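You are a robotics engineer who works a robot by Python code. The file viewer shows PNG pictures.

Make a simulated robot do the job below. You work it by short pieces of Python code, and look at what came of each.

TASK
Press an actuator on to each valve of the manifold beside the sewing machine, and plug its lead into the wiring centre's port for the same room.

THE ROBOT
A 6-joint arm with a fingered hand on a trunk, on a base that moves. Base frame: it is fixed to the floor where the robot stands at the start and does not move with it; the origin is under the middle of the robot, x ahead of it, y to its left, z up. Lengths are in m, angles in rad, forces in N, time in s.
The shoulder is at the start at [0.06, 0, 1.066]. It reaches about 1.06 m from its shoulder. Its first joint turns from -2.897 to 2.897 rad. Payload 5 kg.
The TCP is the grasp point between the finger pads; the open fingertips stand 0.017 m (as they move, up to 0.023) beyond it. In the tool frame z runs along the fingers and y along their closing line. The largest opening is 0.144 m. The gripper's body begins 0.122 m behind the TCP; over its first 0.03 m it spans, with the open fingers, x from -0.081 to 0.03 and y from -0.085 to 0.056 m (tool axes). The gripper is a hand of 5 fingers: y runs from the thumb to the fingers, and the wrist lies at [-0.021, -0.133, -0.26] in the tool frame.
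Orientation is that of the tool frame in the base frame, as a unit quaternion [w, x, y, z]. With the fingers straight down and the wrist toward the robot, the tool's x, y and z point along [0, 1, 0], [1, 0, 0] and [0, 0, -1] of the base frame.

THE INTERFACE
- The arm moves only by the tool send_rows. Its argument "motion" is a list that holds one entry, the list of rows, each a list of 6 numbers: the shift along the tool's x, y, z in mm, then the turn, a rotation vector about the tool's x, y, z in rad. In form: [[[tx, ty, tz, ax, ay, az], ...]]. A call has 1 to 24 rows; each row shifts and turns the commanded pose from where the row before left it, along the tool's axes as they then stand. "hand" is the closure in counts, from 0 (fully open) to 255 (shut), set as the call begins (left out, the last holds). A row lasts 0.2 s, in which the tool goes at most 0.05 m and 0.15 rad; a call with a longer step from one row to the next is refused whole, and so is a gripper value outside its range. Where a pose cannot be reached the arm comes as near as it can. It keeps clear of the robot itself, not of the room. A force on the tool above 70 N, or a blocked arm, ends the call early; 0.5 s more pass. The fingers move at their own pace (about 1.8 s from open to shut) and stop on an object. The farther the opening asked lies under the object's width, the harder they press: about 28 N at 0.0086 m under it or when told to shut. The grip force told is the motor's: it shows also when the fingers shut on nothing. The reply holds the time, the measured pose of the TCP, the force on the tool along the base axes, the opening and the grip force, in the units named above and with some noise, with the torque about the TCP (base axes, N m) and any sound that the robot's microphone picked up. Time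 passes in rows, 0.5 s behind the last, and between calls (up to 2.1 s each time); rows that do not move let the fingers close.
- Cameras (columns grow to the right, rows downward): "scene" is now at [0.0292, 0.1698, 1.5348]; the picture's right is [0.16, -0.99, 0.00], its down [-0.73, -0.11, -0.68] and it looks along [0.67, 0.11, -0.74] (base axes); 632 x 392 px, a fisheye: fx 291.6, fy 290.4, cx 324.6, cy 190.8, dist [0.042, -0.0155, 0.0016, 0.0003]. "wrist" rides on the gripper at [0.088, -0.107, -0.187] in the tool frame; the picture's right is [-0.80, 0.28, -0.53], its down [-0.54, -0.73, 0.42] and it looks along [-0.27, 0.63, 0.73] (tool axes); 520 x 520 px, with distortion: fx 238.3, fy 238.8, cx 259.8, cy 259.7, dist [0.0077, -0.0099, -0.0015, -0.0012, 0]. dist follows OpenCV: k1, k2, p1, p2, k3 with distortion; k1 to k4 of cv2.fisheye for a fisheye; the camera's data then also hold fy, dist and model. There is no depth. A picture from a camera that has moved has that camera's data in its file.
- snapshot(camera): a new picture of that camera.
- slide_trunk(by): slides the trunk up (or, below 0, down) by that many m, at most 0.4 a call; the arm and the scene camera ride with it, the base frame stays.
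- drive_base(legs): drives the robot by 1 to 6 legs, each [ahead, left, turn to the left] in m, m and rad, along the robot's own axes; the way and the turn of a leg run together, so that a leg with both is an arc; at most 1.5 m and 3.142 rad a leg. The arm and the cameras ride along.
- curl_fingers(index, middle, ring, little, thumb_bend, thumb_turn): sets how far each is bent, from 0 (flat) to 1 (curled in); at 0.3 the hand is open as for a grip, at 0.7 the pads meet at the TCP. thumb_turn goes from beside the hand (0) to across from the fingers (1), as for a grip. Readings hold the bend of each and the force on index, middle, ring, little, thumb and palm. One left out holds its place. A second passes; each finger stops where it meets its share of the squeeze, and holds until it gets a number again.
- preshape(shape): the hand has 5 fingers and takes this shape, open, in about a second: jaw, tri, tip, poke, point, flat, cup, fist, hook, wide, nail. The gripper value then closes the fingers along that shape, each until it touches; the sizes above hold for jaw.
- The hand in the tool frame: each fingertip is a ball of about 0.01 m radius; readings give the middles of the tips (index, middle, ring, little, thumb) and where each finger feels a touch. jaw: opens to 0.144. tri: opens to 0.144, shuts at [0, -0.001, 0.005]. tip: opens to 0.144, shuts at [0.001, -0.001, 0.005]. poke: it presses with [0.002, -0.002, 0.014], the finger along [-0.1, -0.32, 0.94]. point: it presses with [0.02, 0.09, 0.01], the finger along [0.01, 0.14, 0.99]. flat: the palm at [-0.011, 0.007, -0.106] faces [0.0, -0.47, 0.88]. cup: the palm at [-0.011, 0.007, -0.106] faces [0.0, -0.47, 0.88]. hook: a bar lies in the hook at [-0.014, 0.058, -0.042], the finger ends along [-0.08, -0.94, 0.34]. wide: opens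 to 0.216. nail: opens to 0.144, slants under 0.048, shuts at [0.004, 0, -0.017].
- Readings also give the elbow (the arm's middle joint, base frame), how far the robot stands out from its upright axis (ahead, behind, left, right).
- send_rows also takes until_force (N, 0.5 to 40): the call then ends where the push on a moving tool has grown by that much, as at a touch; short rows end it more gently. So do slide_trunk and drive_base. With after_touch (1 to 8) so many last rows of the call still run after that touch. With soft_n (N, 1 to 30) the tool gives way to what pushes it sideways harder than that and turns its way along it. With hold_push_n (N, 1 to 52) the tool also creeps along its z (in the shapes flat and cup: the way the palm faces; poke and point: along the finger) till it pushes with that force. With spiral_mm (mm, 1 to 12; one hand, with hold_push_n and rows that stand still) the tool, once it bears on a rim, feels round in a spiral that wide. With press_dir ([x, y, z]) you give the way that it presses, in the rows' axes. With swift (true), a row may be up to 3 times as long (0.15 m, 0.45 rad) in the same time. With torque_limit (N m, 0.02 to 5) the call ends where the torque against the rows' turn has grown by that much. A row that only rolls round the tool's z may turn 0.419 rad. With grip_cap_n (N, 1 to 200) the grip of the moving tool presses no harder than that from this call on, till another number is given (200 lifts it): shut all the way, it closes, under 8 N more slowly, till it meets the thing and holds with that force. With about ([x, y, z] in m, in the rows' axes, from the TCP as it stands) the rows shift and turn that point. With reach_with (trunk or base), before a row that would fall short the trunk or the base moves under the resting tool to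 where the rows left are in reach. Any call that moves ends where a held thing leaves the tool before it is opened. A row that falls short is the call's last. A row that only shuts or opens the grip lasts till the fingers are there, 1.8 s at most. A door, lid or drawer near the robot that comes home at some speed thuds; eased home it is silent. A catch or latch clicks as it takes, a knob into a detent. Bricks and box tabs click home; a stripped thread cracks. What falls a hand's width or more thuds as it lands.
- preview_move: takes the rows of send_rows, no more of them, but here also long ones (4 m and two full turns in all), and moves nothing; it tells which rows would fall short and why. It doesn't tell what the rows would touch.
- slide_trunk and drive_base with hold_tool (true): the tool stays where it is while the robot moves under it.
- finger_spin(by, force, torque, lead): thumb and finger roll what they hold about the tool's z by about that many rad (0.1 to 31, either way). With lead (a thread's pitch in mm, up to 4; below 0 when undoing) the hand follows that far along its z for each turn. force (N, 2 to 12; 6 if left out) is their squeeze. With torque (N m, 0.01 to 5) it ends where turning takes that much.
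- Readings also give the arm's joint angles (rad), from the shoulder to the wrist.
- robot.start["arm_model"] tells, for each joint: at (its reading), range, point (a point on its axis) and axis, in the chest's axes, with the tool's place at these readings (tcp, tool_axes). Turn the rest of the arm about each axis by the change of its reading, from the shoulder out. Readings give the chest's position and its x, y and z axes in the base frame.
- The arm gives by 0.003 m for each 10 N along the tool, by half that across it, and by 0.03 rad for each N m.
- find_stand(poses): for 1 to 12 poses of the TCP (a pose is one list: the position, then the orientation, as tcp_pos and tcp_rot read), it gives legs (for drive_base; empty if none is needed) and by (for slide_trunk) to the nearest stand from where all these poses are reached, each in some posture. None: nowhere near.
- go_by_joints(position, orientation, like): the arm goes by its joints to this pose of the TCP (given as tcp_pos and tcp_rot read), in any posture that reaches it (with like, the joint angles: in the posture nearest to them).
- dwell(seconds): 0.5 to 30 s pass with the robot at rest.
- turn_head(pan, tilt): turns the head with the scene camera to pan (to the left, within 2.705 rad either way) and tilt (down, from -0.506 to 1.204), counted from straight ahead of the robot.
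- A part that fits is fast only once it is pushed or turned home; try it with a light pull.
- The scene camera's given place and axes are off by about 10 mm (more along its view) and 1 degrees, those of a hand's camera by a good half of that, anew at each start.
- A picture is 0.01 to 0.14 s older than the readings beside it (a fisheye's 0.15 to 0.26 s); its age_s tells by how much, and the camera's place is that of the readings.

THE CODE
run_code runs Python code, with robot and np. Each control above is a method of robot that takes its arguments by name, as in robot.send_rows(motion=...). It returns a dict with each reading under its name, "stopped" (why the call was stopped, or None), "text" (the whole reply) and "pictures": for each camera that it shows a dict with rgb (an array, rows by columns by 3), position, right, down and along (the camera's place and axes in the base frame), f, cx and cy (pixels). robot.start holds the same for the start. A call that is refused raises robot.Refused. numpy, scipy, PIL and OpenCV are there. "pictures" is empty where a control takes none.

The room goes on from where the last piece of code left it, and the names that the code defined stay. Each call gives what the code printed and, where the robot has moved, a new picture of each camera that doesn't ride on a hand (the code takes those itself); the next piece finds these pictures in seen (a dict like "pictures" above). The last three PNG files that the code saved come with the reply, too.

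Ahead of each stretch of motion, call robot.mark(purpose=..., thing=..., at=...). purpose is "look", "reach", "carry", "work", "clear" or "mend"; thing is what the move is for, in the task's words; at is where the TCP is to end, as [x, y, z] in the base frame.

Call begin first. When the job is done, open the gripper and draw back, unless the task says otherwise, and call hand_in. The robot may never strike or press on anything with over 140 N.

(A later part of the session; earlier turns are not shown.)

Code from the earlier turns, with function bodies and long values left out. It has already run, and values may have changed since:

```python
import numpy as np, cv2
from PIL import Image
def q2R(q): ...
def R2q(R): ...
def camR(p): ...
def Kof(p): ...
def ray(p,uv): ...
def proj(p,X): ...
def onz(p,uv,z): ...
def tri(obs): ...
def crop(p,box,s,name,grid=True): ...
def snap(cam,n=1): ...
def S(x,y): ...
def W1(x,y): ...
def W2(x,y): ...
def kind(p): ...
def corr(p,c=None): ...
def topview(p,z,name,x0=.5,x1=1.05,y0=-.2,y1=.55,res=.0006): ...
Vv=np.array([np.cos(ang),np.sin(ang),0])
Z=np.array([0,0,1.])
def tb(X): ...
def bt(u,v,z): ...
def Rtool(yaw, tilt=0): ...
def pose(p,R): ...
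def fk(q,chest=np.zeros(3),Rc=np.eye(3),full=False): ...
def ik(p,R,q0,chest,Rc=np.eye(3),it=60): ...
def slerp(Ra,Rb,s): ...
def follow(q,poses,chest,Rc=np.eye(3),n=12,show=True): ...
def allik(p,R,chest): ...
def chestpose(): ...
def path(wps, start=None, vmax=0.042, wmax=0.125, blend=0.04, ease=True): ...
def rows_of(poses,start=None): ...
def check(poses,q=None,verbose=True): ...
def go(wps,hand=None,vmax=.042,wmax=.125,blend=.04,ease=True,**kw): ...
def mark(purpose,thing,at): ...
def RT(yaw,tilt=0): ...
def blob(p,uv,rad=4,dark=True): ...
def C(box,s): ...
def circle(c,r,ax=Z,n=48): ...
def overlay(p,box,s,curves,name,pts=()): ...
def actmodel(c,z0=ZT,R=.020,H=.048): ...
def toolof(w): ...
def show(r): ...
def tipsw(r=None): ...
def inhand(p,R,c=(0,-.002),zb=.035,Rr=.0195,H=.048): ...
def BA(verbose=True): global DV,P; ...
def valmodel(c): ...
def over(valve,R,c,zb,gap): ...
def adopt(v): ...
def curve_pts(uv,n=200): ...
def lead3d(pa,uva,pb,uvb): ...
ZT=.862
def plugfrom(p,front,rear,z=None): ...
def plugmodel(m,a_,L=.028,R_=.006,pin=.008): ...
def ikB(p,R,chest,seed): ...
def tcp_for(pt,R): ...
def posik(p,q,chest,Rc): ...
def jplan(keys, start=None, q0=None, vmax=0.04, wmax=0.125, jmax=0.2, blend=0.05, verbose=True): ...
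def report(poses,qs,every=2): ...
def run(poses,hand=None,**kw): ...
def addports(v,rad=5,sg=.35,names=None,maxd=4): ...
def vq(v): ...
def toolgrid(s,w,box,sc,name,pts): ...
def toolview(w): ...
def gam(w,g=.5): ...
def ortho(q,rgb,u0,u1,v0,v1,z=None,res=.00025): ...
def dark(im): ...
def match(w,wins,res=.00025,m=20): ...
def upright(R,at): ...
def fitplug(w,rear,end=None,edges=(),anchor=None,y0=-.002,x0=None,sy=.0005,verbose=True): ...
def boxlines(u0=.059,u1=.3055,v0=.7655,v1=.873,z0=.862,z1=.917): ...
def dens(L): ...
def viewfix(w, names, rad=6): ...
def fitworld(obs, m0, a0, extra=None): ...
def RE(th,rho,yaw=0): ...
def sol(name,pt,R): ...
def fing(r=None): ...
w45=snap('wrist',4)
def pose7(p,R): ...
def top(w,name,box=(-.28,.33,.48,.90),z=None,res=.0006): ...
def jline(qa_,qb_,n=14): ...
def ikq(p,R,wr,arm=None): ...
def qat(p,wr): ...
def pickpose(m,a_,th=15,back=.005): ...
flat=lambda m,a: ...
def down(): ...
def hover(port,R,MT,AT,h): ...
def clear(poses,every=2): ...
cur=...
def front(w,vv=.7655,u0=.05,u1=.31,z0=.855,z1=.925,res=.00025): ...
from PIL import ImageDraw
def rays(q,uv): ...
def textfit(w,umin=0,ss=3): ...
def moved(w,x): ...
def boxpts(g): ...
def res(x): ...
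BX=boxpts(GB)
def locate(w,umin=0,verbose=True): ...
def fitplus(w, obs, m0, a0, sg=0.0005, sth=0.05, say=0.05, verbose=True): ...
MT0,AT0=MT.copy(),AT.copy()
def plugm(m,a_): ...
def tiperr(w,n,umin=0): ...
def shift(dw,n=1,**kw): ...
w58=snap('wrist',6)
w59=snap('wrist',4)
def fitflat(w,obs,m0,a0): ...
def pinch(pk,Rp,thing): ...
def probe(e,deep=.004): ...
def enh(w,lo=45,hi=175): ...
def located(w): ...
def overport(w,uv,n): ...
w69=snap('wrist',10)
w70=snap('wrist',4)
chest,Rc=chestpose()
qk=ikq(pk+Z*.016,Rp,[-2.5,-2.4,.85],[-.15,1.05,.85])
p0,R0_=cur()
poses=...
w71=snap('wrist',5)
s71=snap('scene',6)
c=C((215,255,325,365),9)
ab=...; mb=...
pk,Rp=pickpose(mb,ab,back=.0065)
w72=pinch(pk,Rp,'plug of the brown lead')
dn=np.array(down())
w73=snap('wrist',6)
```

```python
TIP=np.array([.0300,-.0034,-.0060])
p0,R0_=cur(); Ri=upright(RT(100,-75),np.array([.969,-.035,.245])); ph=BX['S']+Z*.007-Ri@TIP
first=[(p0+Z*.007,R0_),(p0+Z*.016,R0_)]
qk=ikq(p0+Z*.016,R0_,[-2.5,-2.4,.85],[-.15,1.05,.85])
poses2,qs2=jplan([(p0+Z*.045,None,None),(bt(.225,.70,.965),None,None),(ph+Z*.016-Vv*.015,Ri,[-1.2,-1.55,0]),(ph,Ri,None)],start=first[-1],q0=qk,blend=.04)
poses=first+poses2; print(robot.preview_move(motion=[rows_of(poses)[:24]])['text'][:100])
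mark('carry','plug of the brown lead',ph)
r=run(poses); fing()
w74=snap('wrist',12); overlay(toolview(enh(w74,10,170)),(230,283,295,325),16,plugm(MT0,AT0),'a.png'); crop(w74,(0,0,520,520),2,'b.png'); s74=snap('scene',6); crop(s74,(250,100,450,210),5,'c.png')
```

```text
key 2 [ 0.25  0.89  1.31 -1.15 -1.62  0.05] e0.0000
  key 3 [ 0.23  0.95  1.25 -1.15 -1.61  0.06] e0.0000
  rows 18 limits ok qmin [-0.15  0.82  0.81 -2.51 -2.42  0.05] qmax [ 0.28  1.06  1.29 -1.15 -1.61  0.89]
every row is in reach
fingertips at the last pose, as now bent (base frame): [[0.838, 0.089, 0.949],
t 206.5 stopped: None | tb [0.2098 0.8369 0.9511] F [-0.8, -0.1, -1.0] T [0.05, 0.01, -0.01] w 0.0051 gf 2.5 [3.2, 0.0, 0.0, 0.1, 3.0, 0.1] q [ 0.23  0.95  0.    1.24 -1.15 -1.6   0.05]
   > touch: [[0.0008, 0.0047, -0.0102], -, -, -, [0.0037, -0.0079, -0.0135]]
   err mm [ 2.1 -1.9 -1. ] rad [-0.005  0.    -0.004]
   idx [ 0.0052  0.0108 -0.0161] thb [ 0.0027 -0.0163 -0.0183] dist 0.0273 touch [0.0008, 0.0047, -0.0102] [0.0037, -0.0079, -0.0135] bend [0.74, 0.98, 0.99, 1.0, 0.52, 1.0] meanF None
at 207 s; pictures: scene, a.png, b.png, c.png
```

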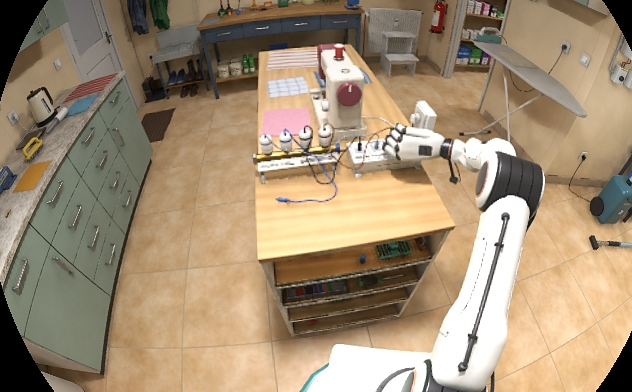

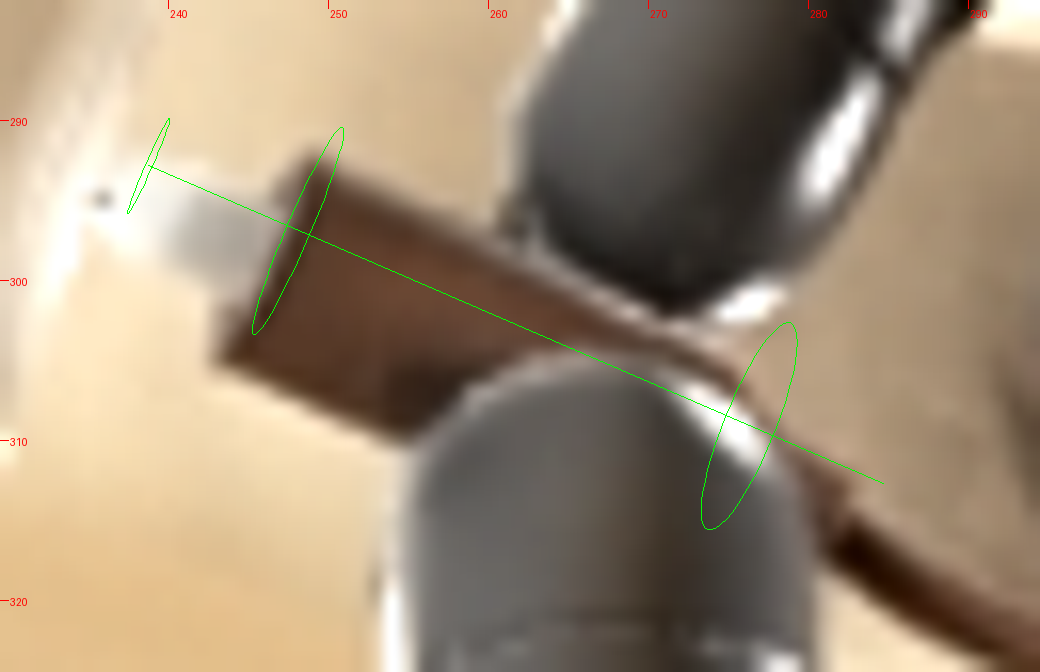

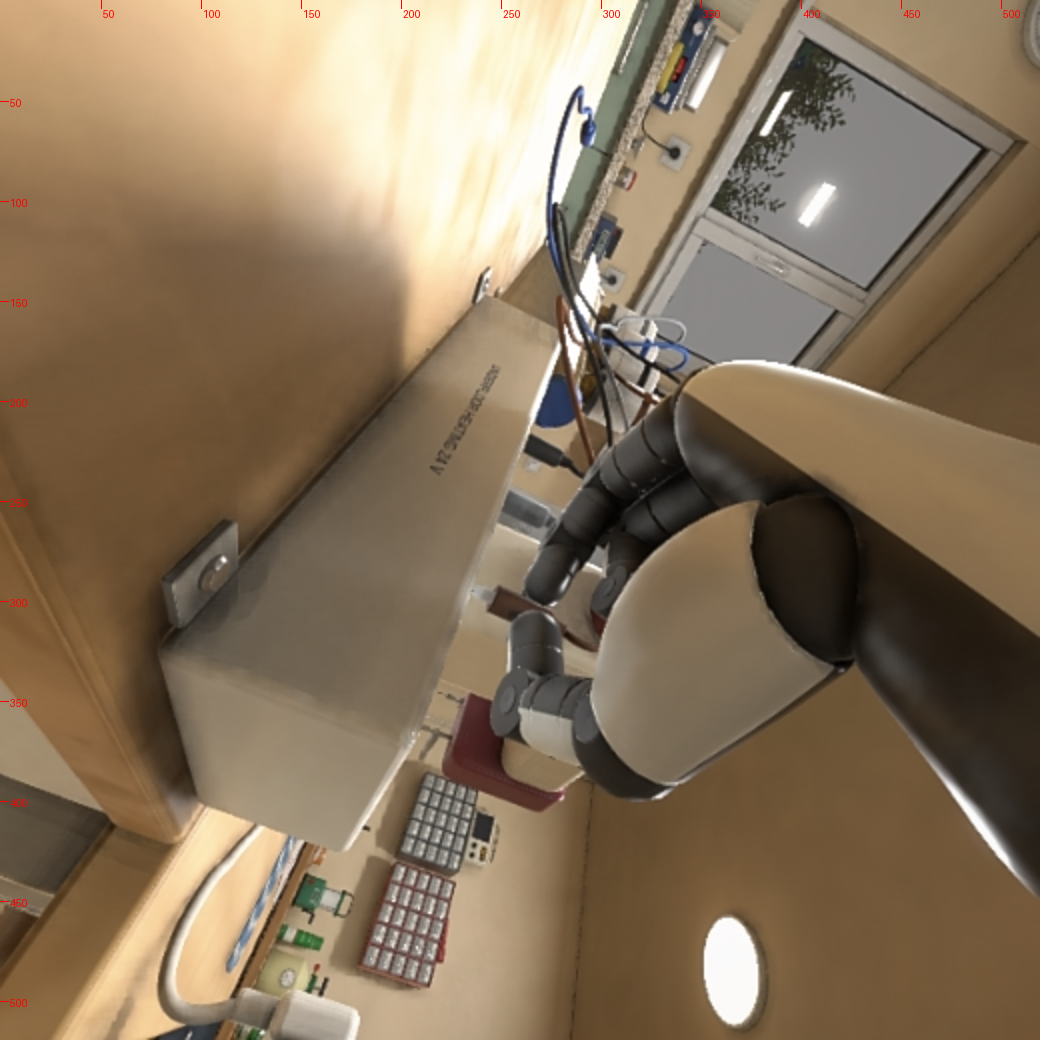

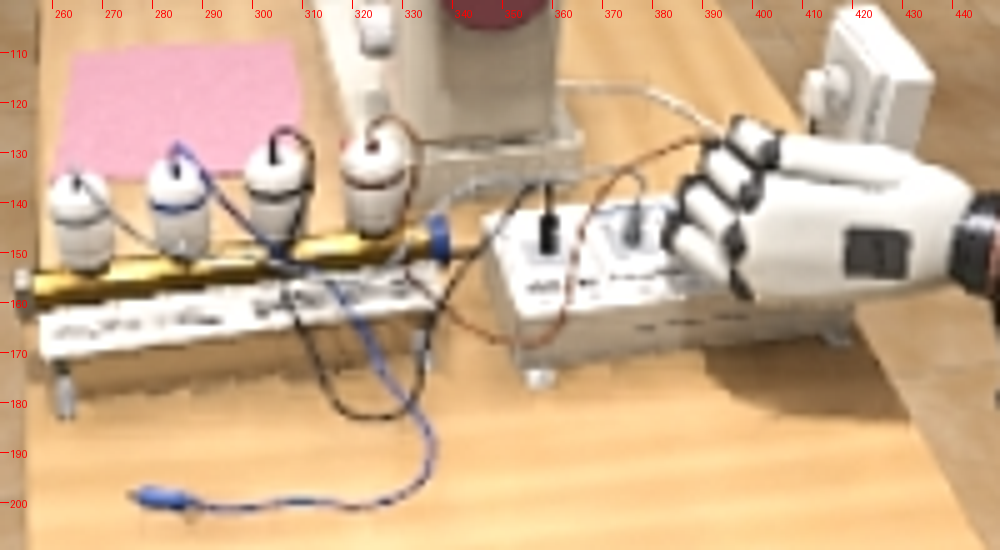

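```python
c=C((230,283,295,325),16)
ob=[('front',c(268,256)),('tip',c(103,199)),('end',c(836,521)),('edge',c(320,150)),('edge',c(490,233)),('edge',c(690,322)),('edge',c(220,362)),('edge',c(400,445))]
m0=np.array([.009,-.0024,-.011]); a0=np.array([.975,-.045,.21])
MT,AT=fitplus(w74,ob,m0,a0,sth=.08,say=.04); TIP=MT+AT*.0218
e=tiperr(w74,'S')
q=located(w74); cv=[]
for n in 'BK': cv+=plugm(BX[n]+Z*.013,-Z)
overlay(dict(w74,**{k:v for k,v in q.items() if k in()}),(240,205,300,275),14,[],'a.png')
im=Image.open('a.png'); dr=ImageDraw.Draw(im)
for cu in cv:
    uv=(proj(q,cu).reshape(-1,2)-(240,205)+.5)*14; dr.line([tuple(x) for x in uv],fill=(0,255,0),width=1)
im.save('a.png')
overlay(toolview(enh(w74,10,230)),(230,283,295,325),16,plugm(MT,AT),'b.png')
```

```text
m [ 0.0094 -0.0028 -0.0098] theta 12.3 ay -0.028 tip [ 0.0307 -0.0034 -0.0052] [-1.   0.2  2.  -1.4  0.2 -1.6  2.   0.9  1.   0.3  1.  -1.   0.   0.4]
   locate fit 0.20 [-0.9  0.   0.3] [-0.4 -0.2 -0.1]
   tip-port mm [1.5 1.9 5.4] axis [ 0.004 -0.036 -0.999]
at 207 s; pictures: a.png, b.png
```

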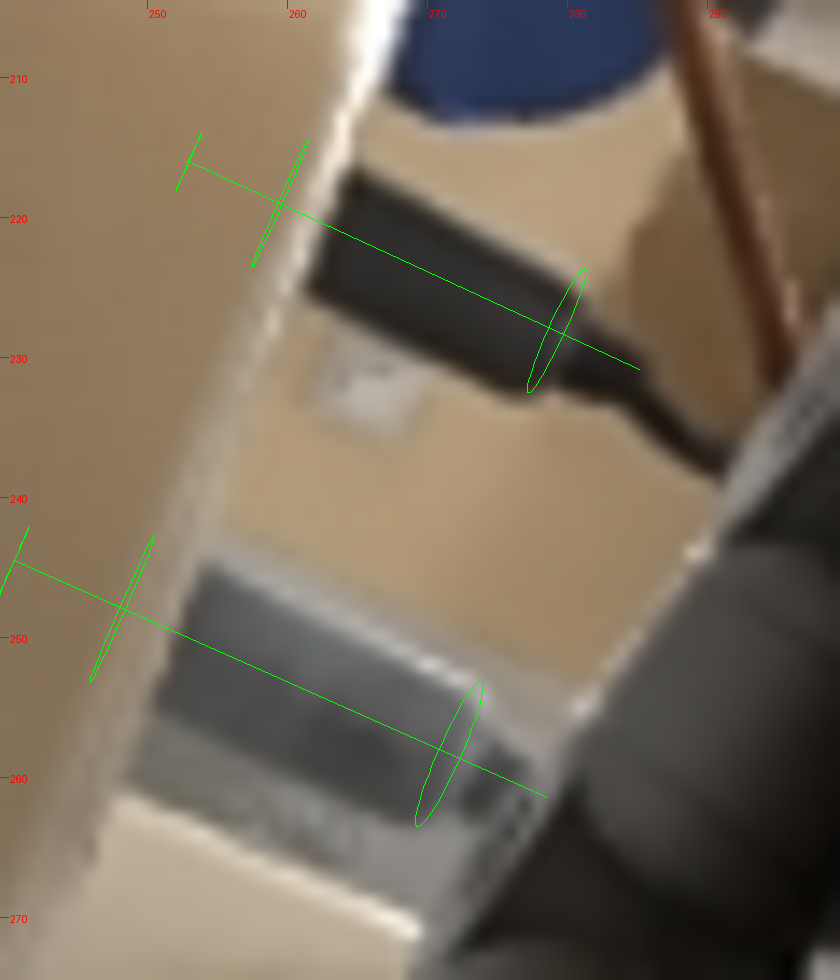

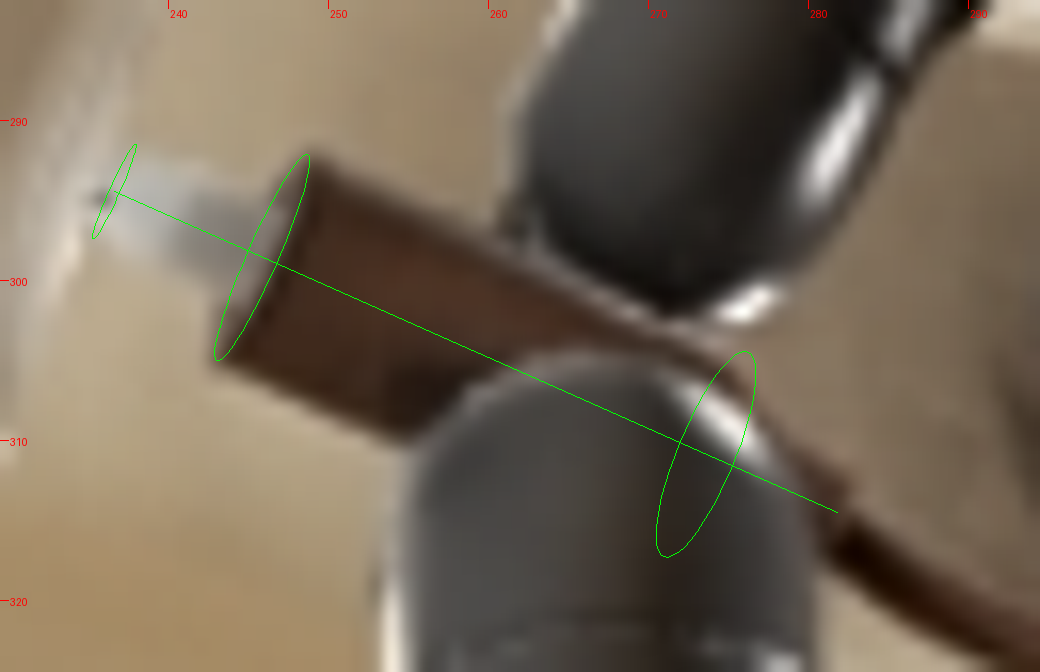

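```python
mark('work','plug of the brown lead',cur()[0]-e-Z*.012)
probe(e-Vv*.0002,deep=.0026)
w75=snap('wrist',10); e=tiperr(w75,'S'); overlay(toolview(enh(w75,10,200)),(230,283,295,325),16,plugm(MT,AT),'a.png')
```

```text
t 208.0 stopped: None | tb [0.207  0.8353 0.9443] F [-0.1, 0.3, 2.0] T [-0.04, 0.07, 0.0] w 0.005 gf 2.9 [3.2, 0.0, 0.0, 0.0, 3.2, 0.0] q [ 0.23  0.96  0.    1.25 -1.15 -1.6   0.03]
   > touch: [[0.0002, 0.0043, -0.009], -, -, -, [0.0023, -0.008, -0.0113]]
   idx [ 0.0052  0.0108 -0.0161] thb [ 0.0027 -0.0163 -0.0183] dist 0.0273 touch [0.0002, 0.0043, -0.009] [0.0023, -0.008, -0.0113] bend [0.74, 0.98, 0.99, 1.0, 0.52, 1.0] meanF None
   locate fit 0.20 [-1.3 -0.4 -0.2] [-0.2 -0.  -0.1]
   tip-port mm [-1.5 -0.1 -1.9] axis [ 0.006 -0.036 -0.999]
at 208 s; pictures: scene, a.png
```

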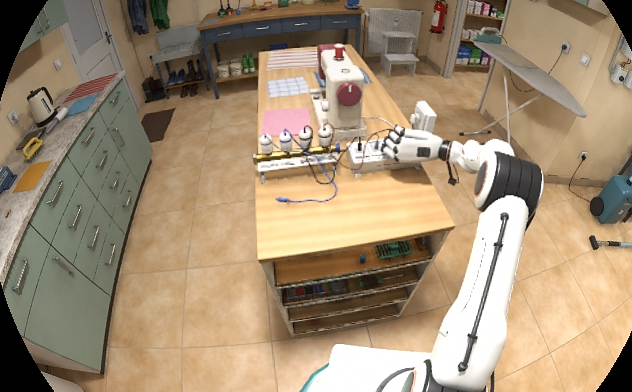

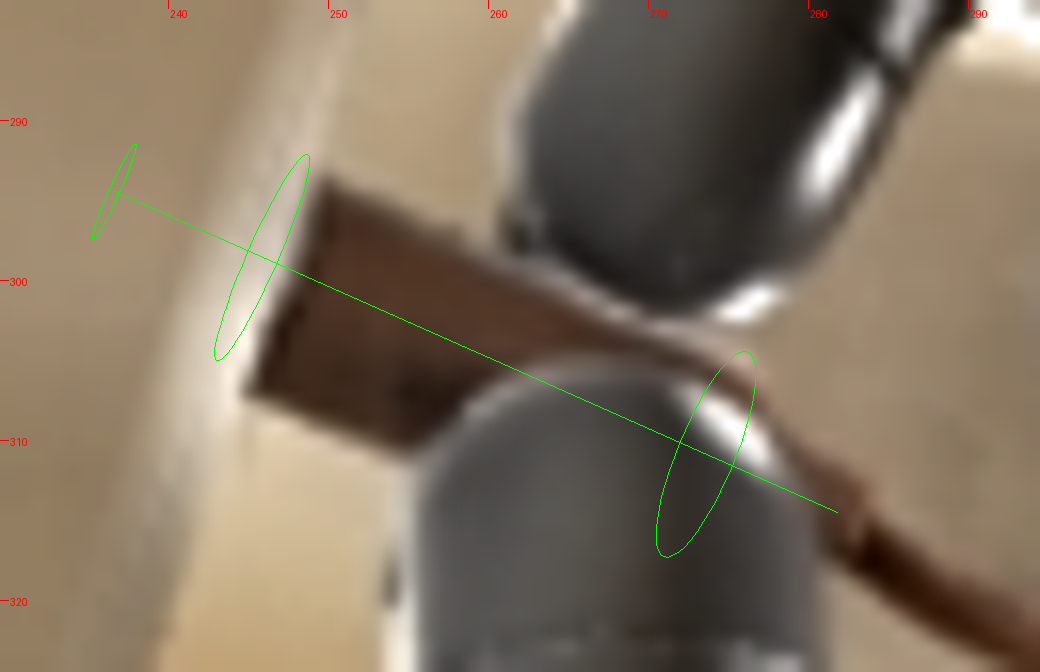

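```python
R=cur()[1]; dn=R.T@(-Z)
rows=[[float(x) for x in R.T@bt(1.5,-.7,0)]+[0,0,0]]+[[float(x) for x in dn*.8]+[0,0,0]]+[[float(x) for x in dn*2.]+[0,0,0]]*4
r=show(robot.send_rows(motion=[rows],hand=255,grip_cap_n=28,until_force=15)); fing()
w76=snap('wrist',10); e=tiperr(w76,'S'); overlay(toolview(enh(w76,10,200)),(240,288,305,330),16,plugm(MT,AT),'a.png')
```

```text
t 209.6 stopped: None | tb [0.211  0.8332 0.9385] F [-0.1, -0.9, 8.9] T [-0.08, 0.08, 0.03] w 0.0029 gf 28.3 [24.1, 0.1, 0.0, 0.0, 25.8, 0.0] q [ 0.23  0.97  0.    1.25 -1.15 -1.6   0.02]
   > touch: [[0.0003, 0.0039, -0.0084], -, -, -, [0.0005, -0.0072, -0.0093]]
   idx [ 0.0045  0.0108 -0.0154] thb [ 0.0016 -0.0135 -0.0177] dist 0.0246 touch [0.0003, 0.0039, -0.0084] [0.0005, -0.0072, -0.0093] bend [0.74, 1.0, 1.0, 1.0, 0.54, 1.0] meanF None
   locate fit 0.25 [-2.2  0.3  0.4] [-0.1 -0.1 -0.6]
   tip-port mm [ 1.6 -1.3 -7. ] axis [ 0.006 -0.033 -0.999]
at 210 s; pictures: scene, a.png
```

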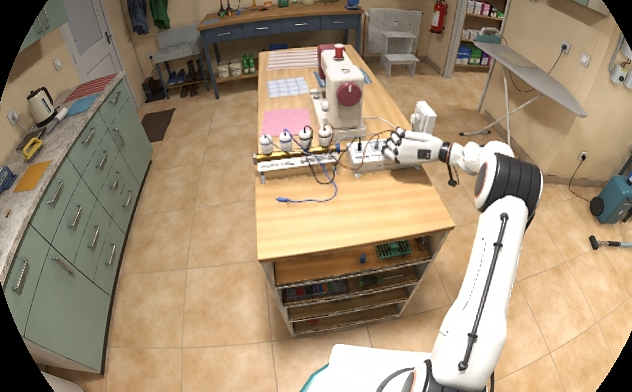

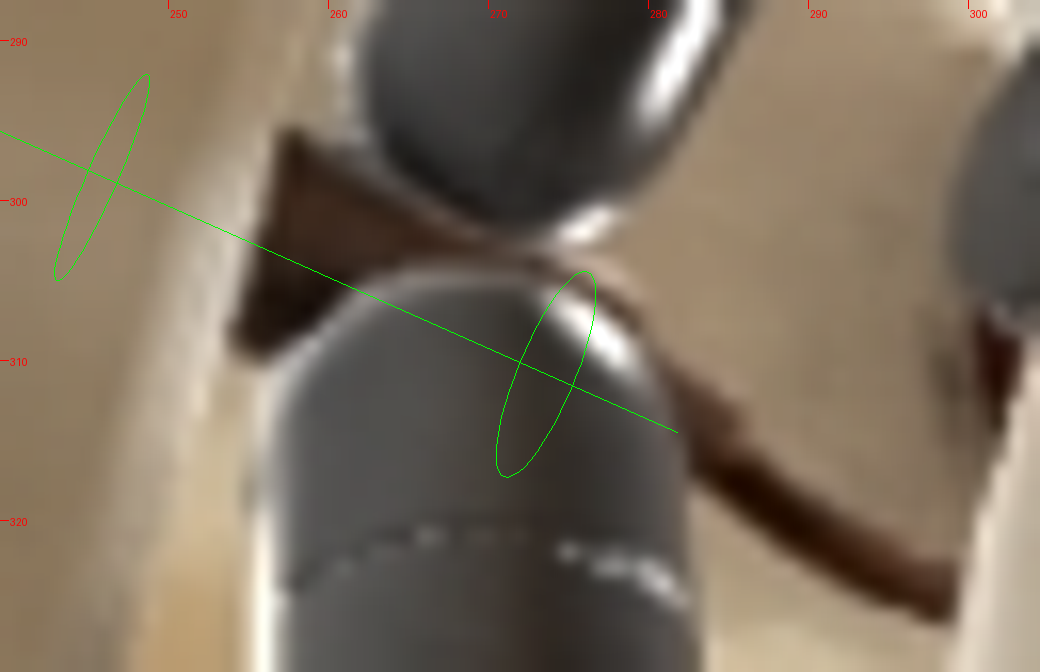

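```python
R=cur()[1]; dn=R.T@(-Z)
rows=[[float(x) for x in dn*2.4+R.T@bt(-.1,.1,0)]+[0,0,0]]*5+[[0]*6]
r=show(robot.send_rows(motion=[rows],until_force=17)); fing()
w77=snap('wrist',10); e=tiperr(w77,'S'); overlay(toolview(enh(w77,10,200)),(240,288,305,330),16,plugm(MT,AT),'a.png')
```

```text
t 211.0 stopped: None | tb [0.2093 0.8338 0.9317] F [-2.2, -0.4, 18.5] T [-0.07, 0.2, 0.02] w 0.003 gf 28.0 [28.0, 0.0, 0.0, 0.1, 26.5, 0.0] q [ 0.23  0.98  0.    1.24 -1.14 -1.6   0.01]
   > touch: [[0.0011, 0.0052, -0.0092], -, -, -, [-0.0004, -0.0073, -0.0105]]
   > heard: snap
   idx [ 0.0045  0.0108 -0.0154] thb [ 0.0013 -0.0141 -0.0183] dist 0.0253 touch [0.0011, 0.0052, -0.0092] [-0.0004, -0.0073, -0.0105] bend [0.74, 1.0, 1.0, 1.0, 0.54, 1.0] meanF None
   locate fit 0.27 [-1.1  0.5  0.9] [ 0.  -0.2 -0.5]
   tip-port mm [  1.   -0.6 -13.2] axis [ 0.006 -0.032 -1.   ]
at 211 s; pictures: scene, a.png
```

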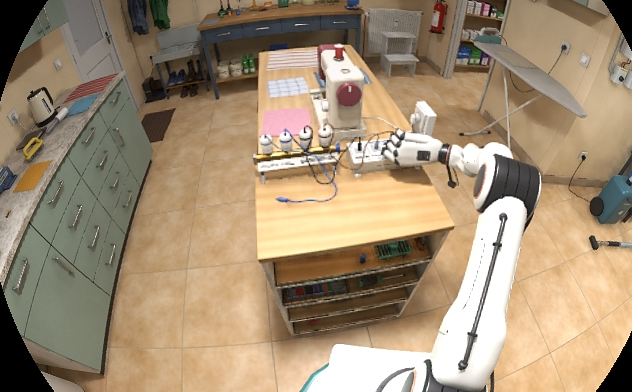

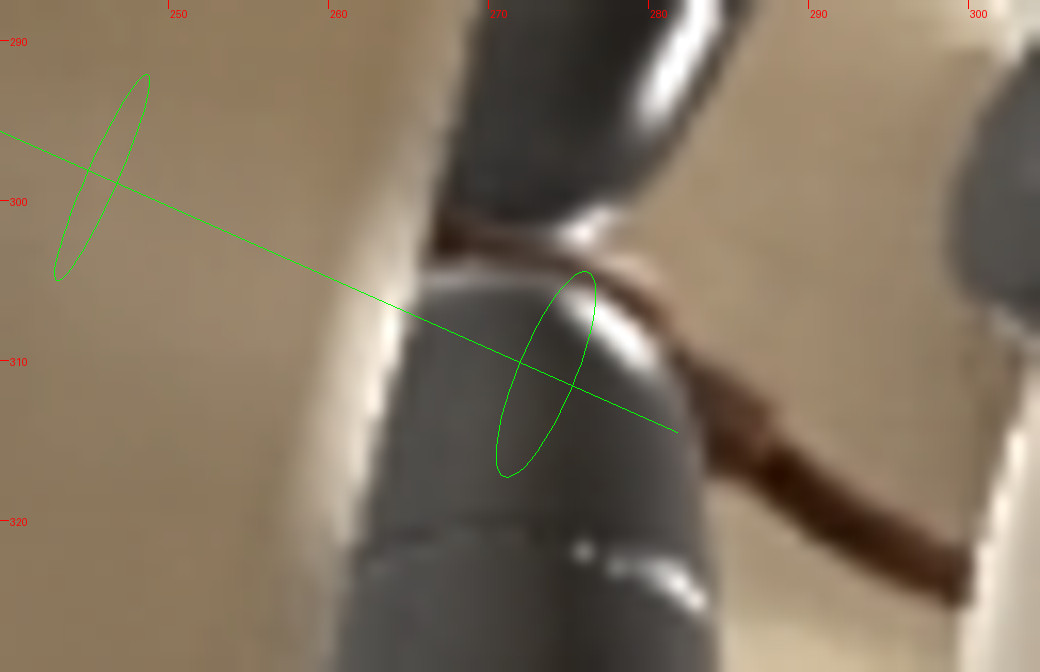

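```python
R=cur()[1]; up=R.T@Z
r=show(robot.send_rows(motion=[[[float(x) for x in up*k]+[0,0,0] for k in (4,4,3.5,2.5,0,0)]],hand=255,grip_cap_n=22)); fing()
w78=snap('wrist',4); e=tiperr(w78,'S'); crop(enh(w78,10,200),(240,288,305,330),16,'a.png')
s78=snap('scene',10); top(s78,'b.png',z=ZT+.006)
c=C((0,0,520,520),2)
ml,al=fitflat(w45,[('front',c(124,146)),('end',c(112,198))],bt(-.183,.691,ZT+.006),bt(-.96,.27,0))
overlay(w45,(40,55,90,115),14,plugm(ml,al),'c.png')
```

```text
t 212.8 stopped: None | tb [0.2106 0.8333 0.9354] F [-1.4, -2.8, -0.7] T [-0.05, -0.07, 0.03] w 0.0017 gf 13.5 [25.3, 0.0, 0.1, 0.0, 24.8, 0.0] q [ 0.23  0.97  0.    1.25 -1.15 -1.6   0.03]
   > mean force: [-0.46, 3.47, 6.62]
   > touch: [[0.0014, 0.003, -0.0095], -, -, -, [-0.0013, -0.0064, -0.0105]]
   idx [ 0.0045  0.0108 -0.0154] thb [ 0.0007 -0.0147 -0.019 ] dist 0.0260 touch [0.0014, 0.003, -0.0095] [-0.0013, -0.0064, -0.0105] bend [0.74, 1.0, 1.0, 1.0, 0.53, 1.0] meanF [-0.46, 3.47, 6.62]
   locate fit 0.26 [-1.3  0.3 -0.1] [-0.2 -0.1 -0.4]
   tip-port mm [  1.8  -1.6 -10.6] axis [-0.001 -0.04  -0.999]
   mid [-0.1816  0.6882  0.868 ] heading 165.3 [-2.6  7.2  2.1 -6.5]
at 213 s; pictures: scene, a.png, b.png, c.png
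```

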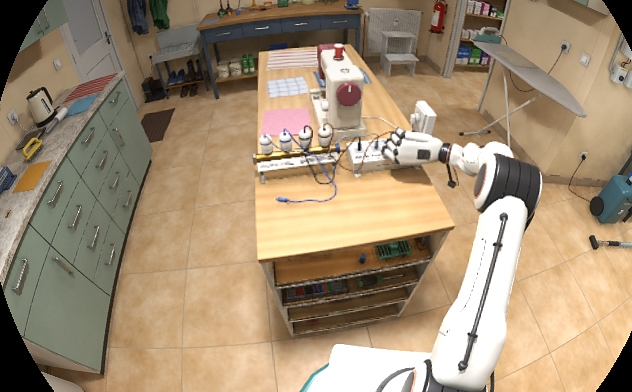

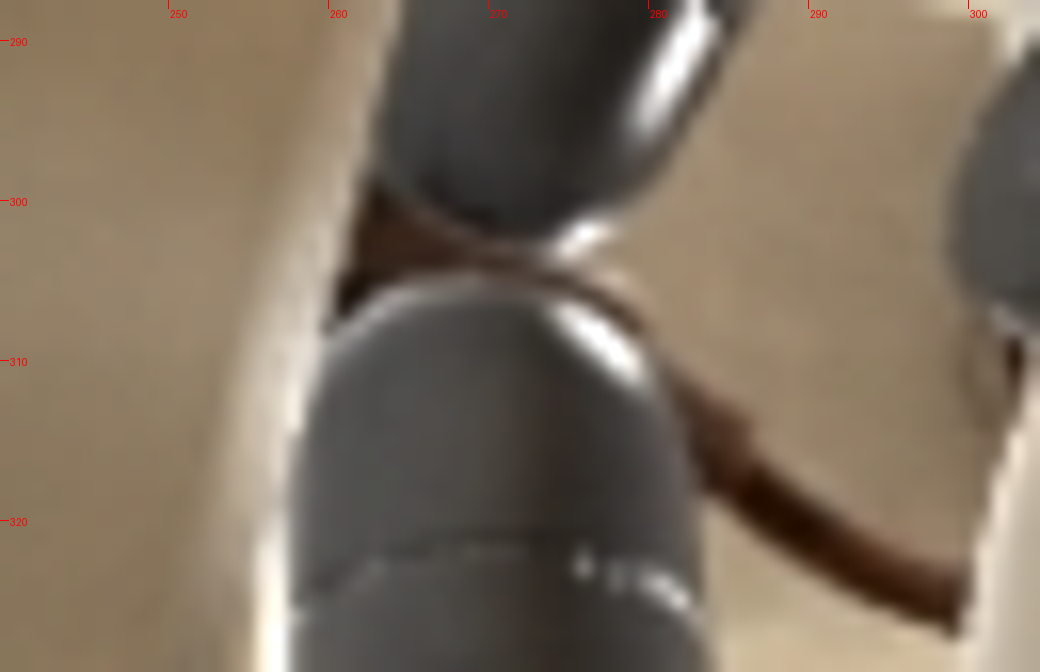

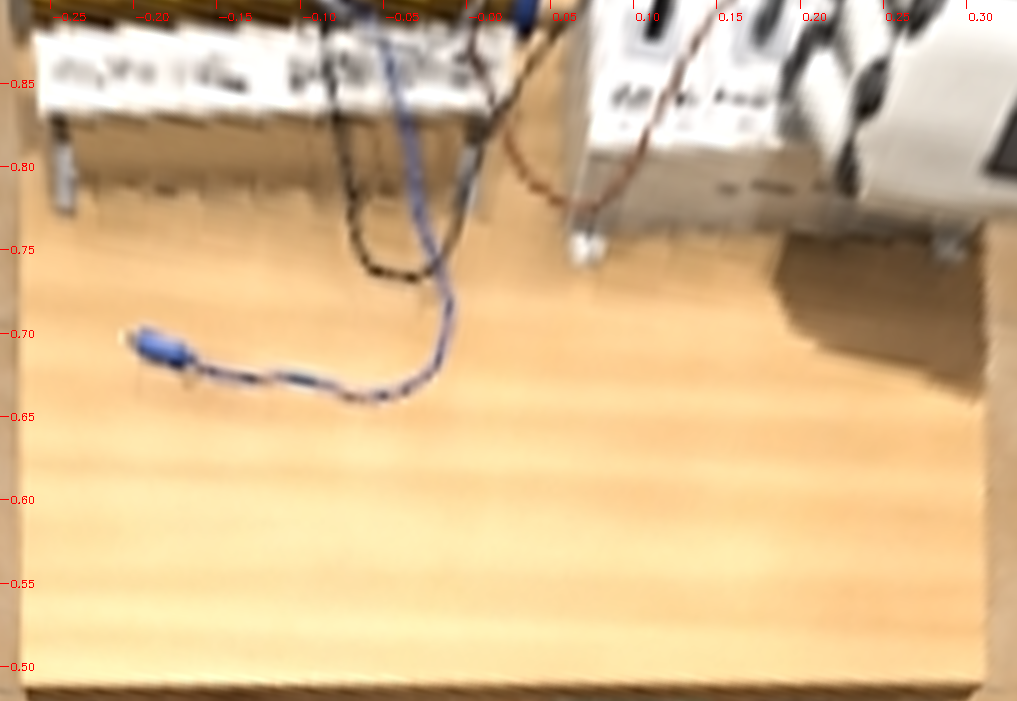

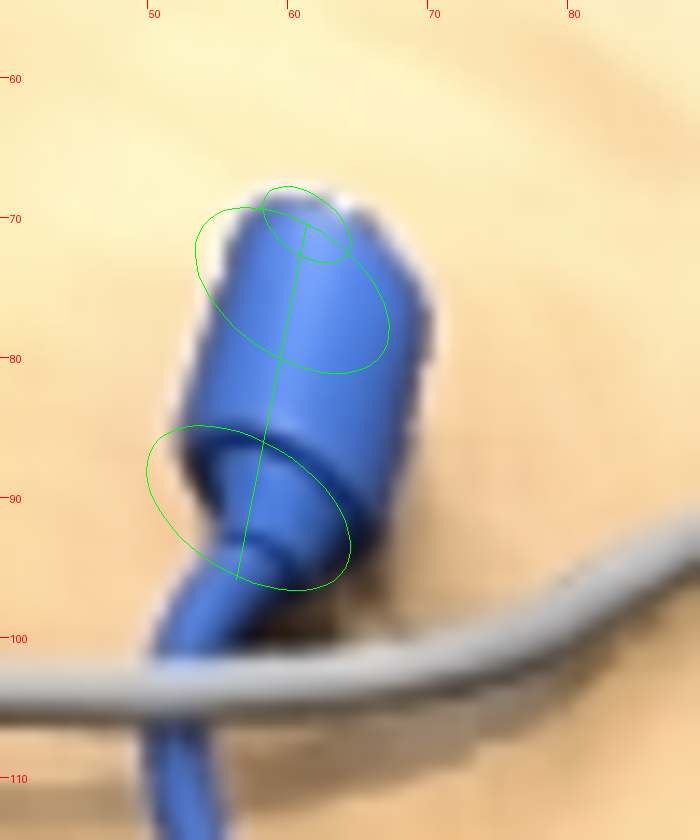

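```python
r=show(robot.send_rows(motion=[[[0]*6]*3])); fing()
w79=snap('wrist',8); e=tiperr(w79,'S'); crop(enh(w79,10,200),(240,288,305,330),16,'a.png'); crop(w79,(180,150,400,370),4.5,'b.png')
```

```text
t 213.8 stopped: None | tb [0.2089 0.8336 0.9371] F [1.1, -2.9, 0.4] T [-0.08, 0.0, 0.04] w 0.003 gf 21.6 [21.1, 0.1, 0.1, 0.0, 23.1, 0.0] q [ 0.23  0.97  0.    1.25 -1.15 -1.6   0.02]
   > mean force: [0.45, -2.12, -0.09]
   > touch: [[0.001, 0.0039, -0.0095], -, -, -, [0.0016, -0.0085, -0.0102]]
   idx [ 0.0045  0.0108 -0.0154] thb [ 0.003  -0.0144 -0.0175] dist 0.0253 touch [0.001, 0.0039, -0.0095] [0.0016, -0.0085, -0.0102] bend [0.74, 1.0, 1.0, 1.0, 0.53, 1.0] meanF [0.45, -2.12, -0.09]
   locate fit 0.24 [-0.6  0.6 -0.4] [-0.1  0.  -0.4]
   tip-port mm [ 1.2 -0.8 -9.2] axis [ 0.006 -0.037 -0.999]
at 214 s; pictures: scene, a.png, b.png
```

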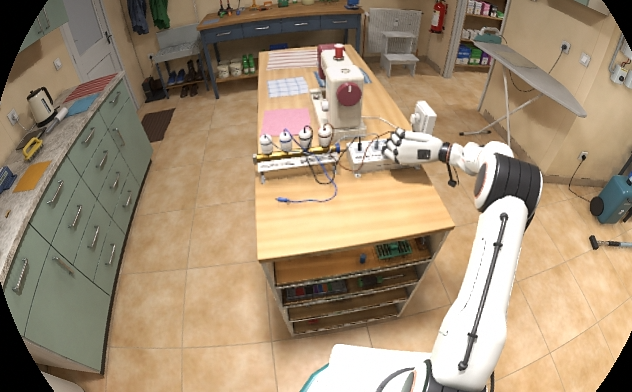

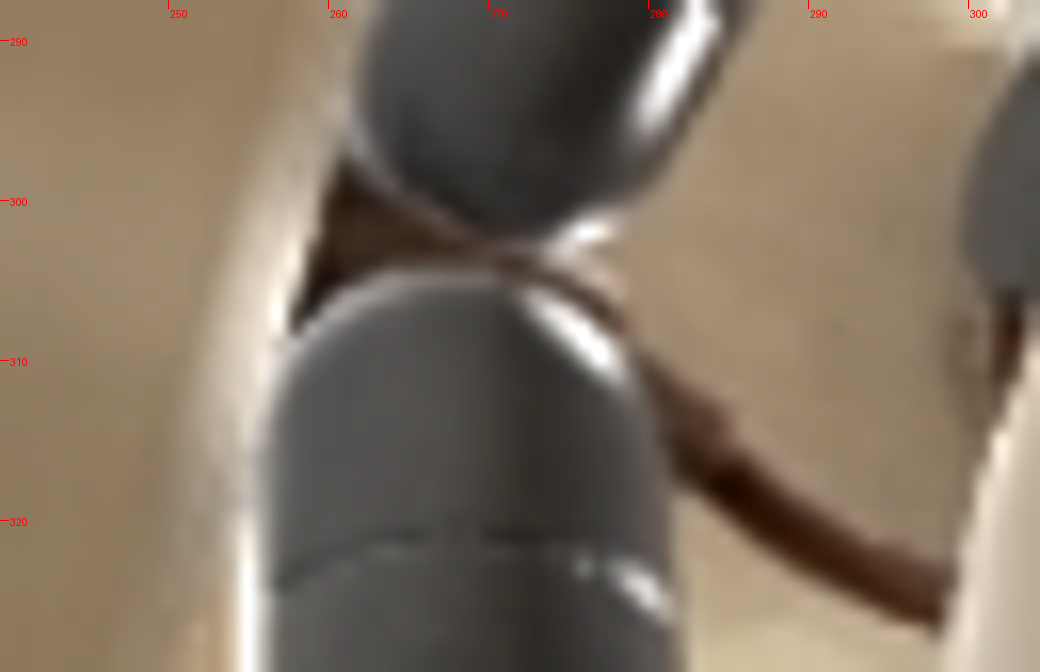

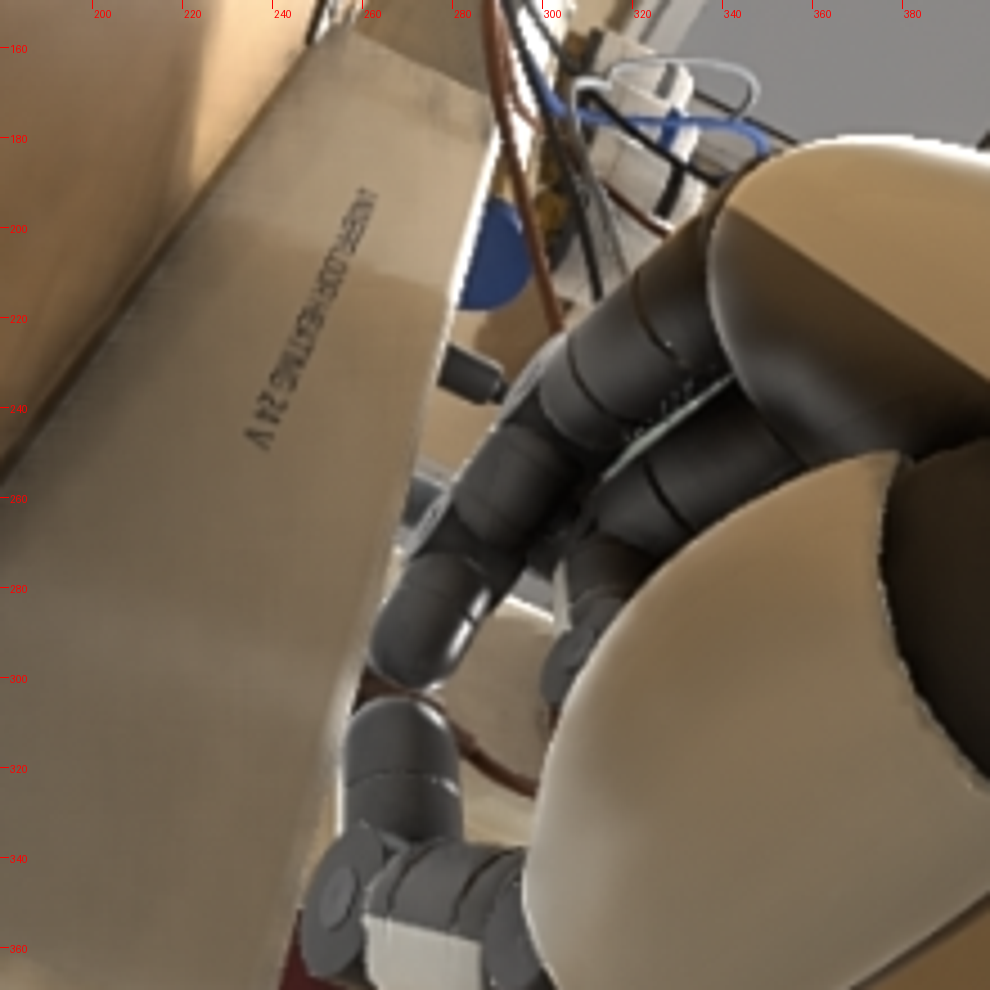

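```python
ims=[]
for nm_,w,n in [('58 blk',w58,'B'),('59 blk pull',w59,'B'),('69 grey',w69,'K'),('70 grey pull',w70,'K'),('74 hover5.4',w74,'S'),('77 home',w77,'S'),('78',w78,'S'),('79',w79,'S')]:
    q=located(w); dd=BX[n]-q['position']; dd[2]=0; dd/=np.linalg.norm(dd); sd=np.cross(Z,dd)
    ss_=np.arange(.012,-.012,-.0002); zs=np.arange(.062,.008,-.0001*1); SS,ZZ=np.meshgrid(ss_,zs)
    X=BX[n]+SS.reshape(-1,1)*sd+ZZ.reshape(-1,1)*Z; uv=proj(q,X).reshape(*SS.shape,2).astype(np.float32)
    im=cv2.remap(np.clip(w['rgb']*1.5,0,255).astype(np.uint8),uv[...,0],uv[...,1],cv2.INTER_CUBIC)
    for h_ in(.027,.0352): y=int((.062-h_)/.0001); im[y,::3]=(0,255,0)
    cv2.putText(im,nm_,(2,14),0,.45,(255,0,0),1); ims.append(im)
Image.fromarray(np.hstack(ims)).save('a.png')
```

```text
at 214 s; pictures: a.png
```

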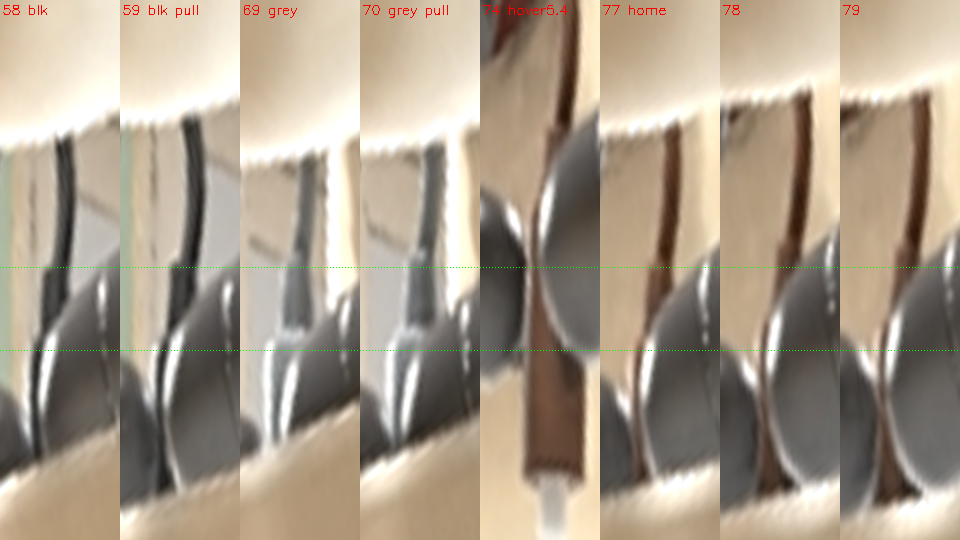

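```python
def strip(items):
    ims=[]
    for nm_,w,n in items:
        q=located(w); dd=BX[n]-q['position']; dd[2]=0; dd/=np.linalg.norm(dd); sd=np.cross(Z,dd)
        ss_=np.arange(.012,-.012,-.0001); zs=np.arange(.062,.0,-.0001); SS,ZZ=np.meshgrid(ss_,zs)
        X=BX[n]+SS.reshape(-1,1)*sd+ZZ.reshape(-1,1)*Z; uv=proj(q,X).reshape(*SS.shape,2).astype(np.float32)
        im=cv2.remap(np.clip(w['rgb']*1.5,0,255).astype(np.uint8),uv[...,0],uv[...,1],cv2.INTER_CUBIC)
        for h_ in(.027,.0358): y=int((.062-h_)/.0001); im[y,::3]=(0,255,0)
        im[::4,120]=(0,255,0); cv2.putText(im,nm_,(2,14),0,.45,(255,0,0),1); ims.append(im)
    Image.fromarray(np.hstack(ims)).save('a.png')
R=cur()[1]; up=R.T@Z
r=show(robot.send_rows(motion=[[[float(x) for x in up*k]+[0,0,0] for k in (2,2,0,0,0)]])); fing()
w80=snap('wrist',8); e=tiperr(w80,'S'); strip([('77',w77,'S'),('79',w79,'S'),('80',w80,'S')])
```

```text
t 214.9 stopped: None | tb [0.2093 0.8356 0.938 ] F [0.7, -3.2, -7.2] T [-0.05, -0.04, 0.04] w 0.0027 gf 22.4 [21.4, 0.0, 0.1, 0.0, 23.3, 0.0] q [ 0.23  0.97  0.    1.25 -1.15 -1.6   0.03]
   > mean force: [0.18, -2.76, -6.38]
   > touch: [[0.0004, 0.0039, -0.0094], -, -, -, [0.0026, -0.0072, -0.0107]]
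   idx [ 0.0045  0.0108 -0.0154] thb [ 0.004  -0.0155 -0.0177] dist 0.0264 touch [0.0004, 0.0039, -0.0094] [0.0026, -0.0072, -0.0107] bend [0.74, 1.0, 1.0, 1.0, 0.53, 1.0] meanF [0.18, -2.76, -6.38]
   locate fit 0.25 [-1.4 -0.7  0.2] [-0.2 -0.1  0.1]
   tip-port mm [ 0.6 -0.2 -7.8] axis [ 0.005 -0.037 -0.999]
at 215 s; pictures: scene, a.png
```

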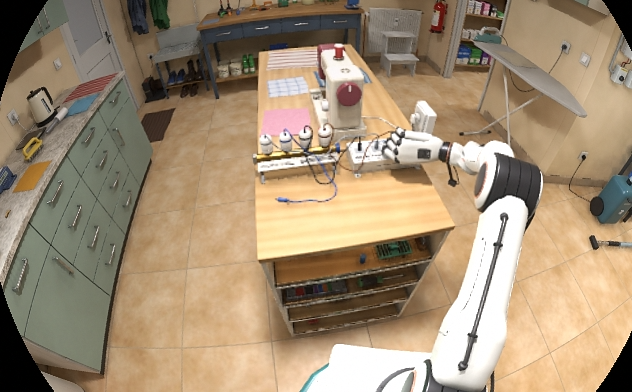

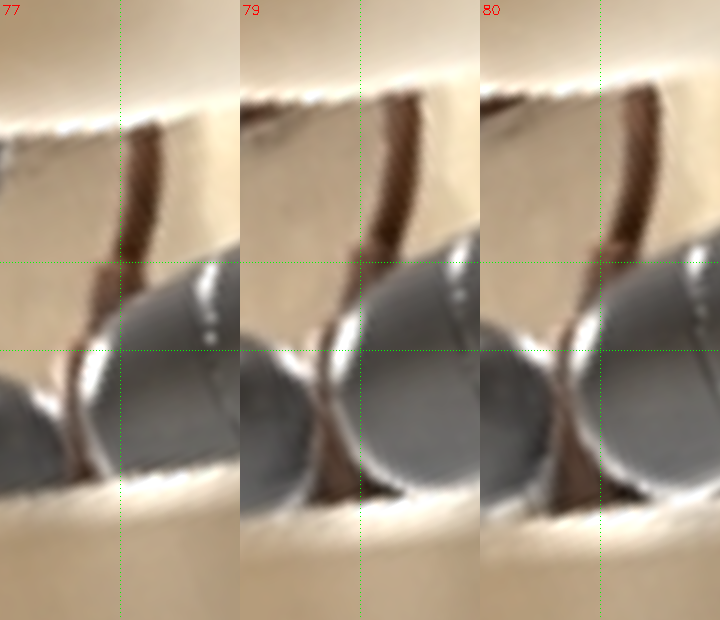

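```python
mark('work','plug of the brown lead',cur()[0]-Z*.006)
R=cur()[1]; dn=R.T@(-Z)
rows=[[float(x) for x in dn*k+R.T@bt(.12,0,0)]+[0,0,0] for k in (3,3,3,2.5,2.5,2)]+[[0]*6]*2
r=show(robot.send_rows(motion=[rows],hand=255,grip_cap_n=28)); fing()
w81=snap('wrist',8); e=tiperr(w81,'S'); strip([('77',w77,'S'),('80',w80,'S'),('81',w81,'S')])
```

```text
t 216.6 stopped: None | tb [0.2081 0.8352 0.9339] F [-1.9, -0.5, 15.3] T [-0.06, 0.15, -0.02] w 0.0026 gf 27.9 [28.7, 0.0, 0.1, 0.1, 25.9, 0.0] q [ 0.23  0.98  0.    1.24 -1.15 -1.59  0.02]
   > mean force: [-2.88, -1.14, 15.73]
   > touch: [[0.0006, 0.0037, -0.0085], -, -, -, [0.0019, -0.007, -0.01]]
   idx [ 0.0045  0.0108 -0.0154] thb [ 0.002  -0.0148 -0.0173] dist 0.0258 touch [0.0006, 0.0037, -0.0085] [0.0019, -0.007, -0.01] bend [0.74, 1.0, 1.0, 1.0, 0.53, 1.0] meanF [-2.88, -1.14, 15.73]
   locate fit 0.26 [-1.1 -0.2  0.6] [-0.1 -0.1 -0.1]
   tip-port mm [ -0.1   0.1 -11.5] axis [ 0.008 -0.032 -1.   ]
at 217 s; pictures: scene, a.png
```

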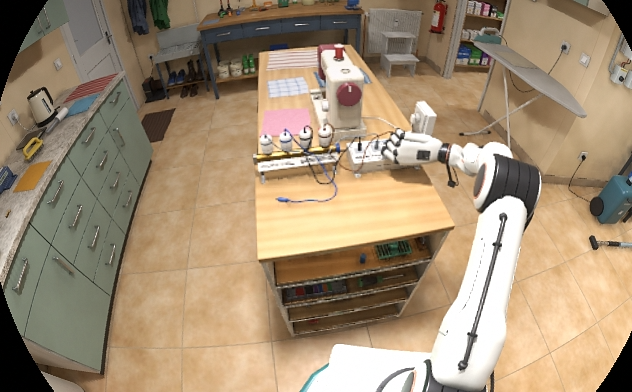

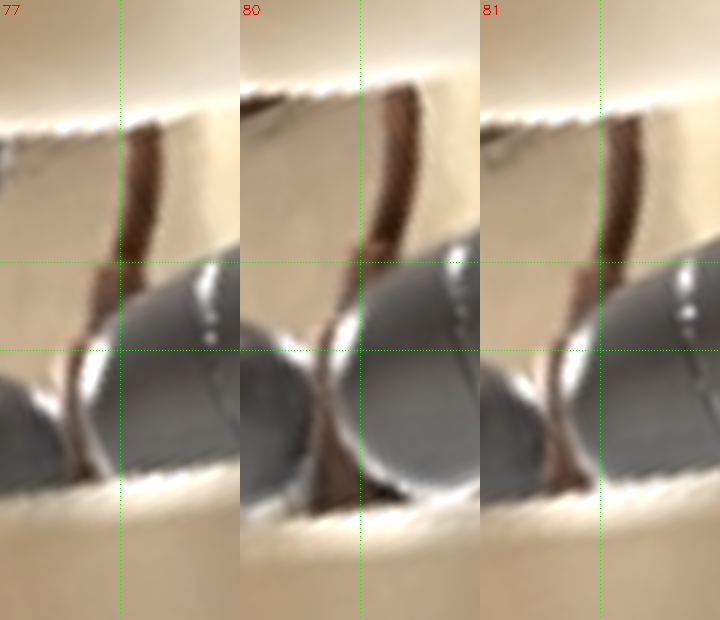

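```python
R=cur()[1]; up=R.T@Z
r=show(robot.send_rows(motion=[[[float(x) for x in up*k]+[0,0,0] for k in (2.5,2.5,2.5,2.5,2,2,0,0,0)]])); fing()
w82=snap('wrist',8); e=tiperr(w82,'S'); strip([('77',w77,'S'),('80',w80,'S'),('81',w81,'S'),('82',w82,'S')])
```

```text
t 218.5 stopped: None | tb [0.2078 0.834  0.9363] F [-1.3, -2.3, -8.3] T [0.03, -0.04, -0.01] w 0.0031 gf 28.3 [27.0, 0.1, 0.0, 0.0, 25.6, 0.0] q [ 0.23  0.97  0.    1.25 -1.15 -1.6   0.02]
   > mean force: [-0.53, -1.89, -7.73]
   > touch: [[0.0014, 0.004, -0.0098], -, -, -, [0.0019, -0.0076, -0.0103]]
   idx [ 0.0054  0.0111 -0.0149] thb [ 0.0041 -0.015  -0.0183] dist 0.0264 touch [0.0014, 0.004, -0.0098] [0.0019, -0.0076, -0.0103] bend [0.74, 1.0, 1.0, 1.0, 0.53, 1.0] meanF [-0.53, -1.89, -7.73]
   locate fit 0.25 [-0.8  0.3  0.1] [-0.1 -0.1 -0.3]
   tip-port mm [-0.3 -0.8 -9.5] axis [ 0.004 -0.038 -0.999]
at 219 s; pictures: scene, a.png
```

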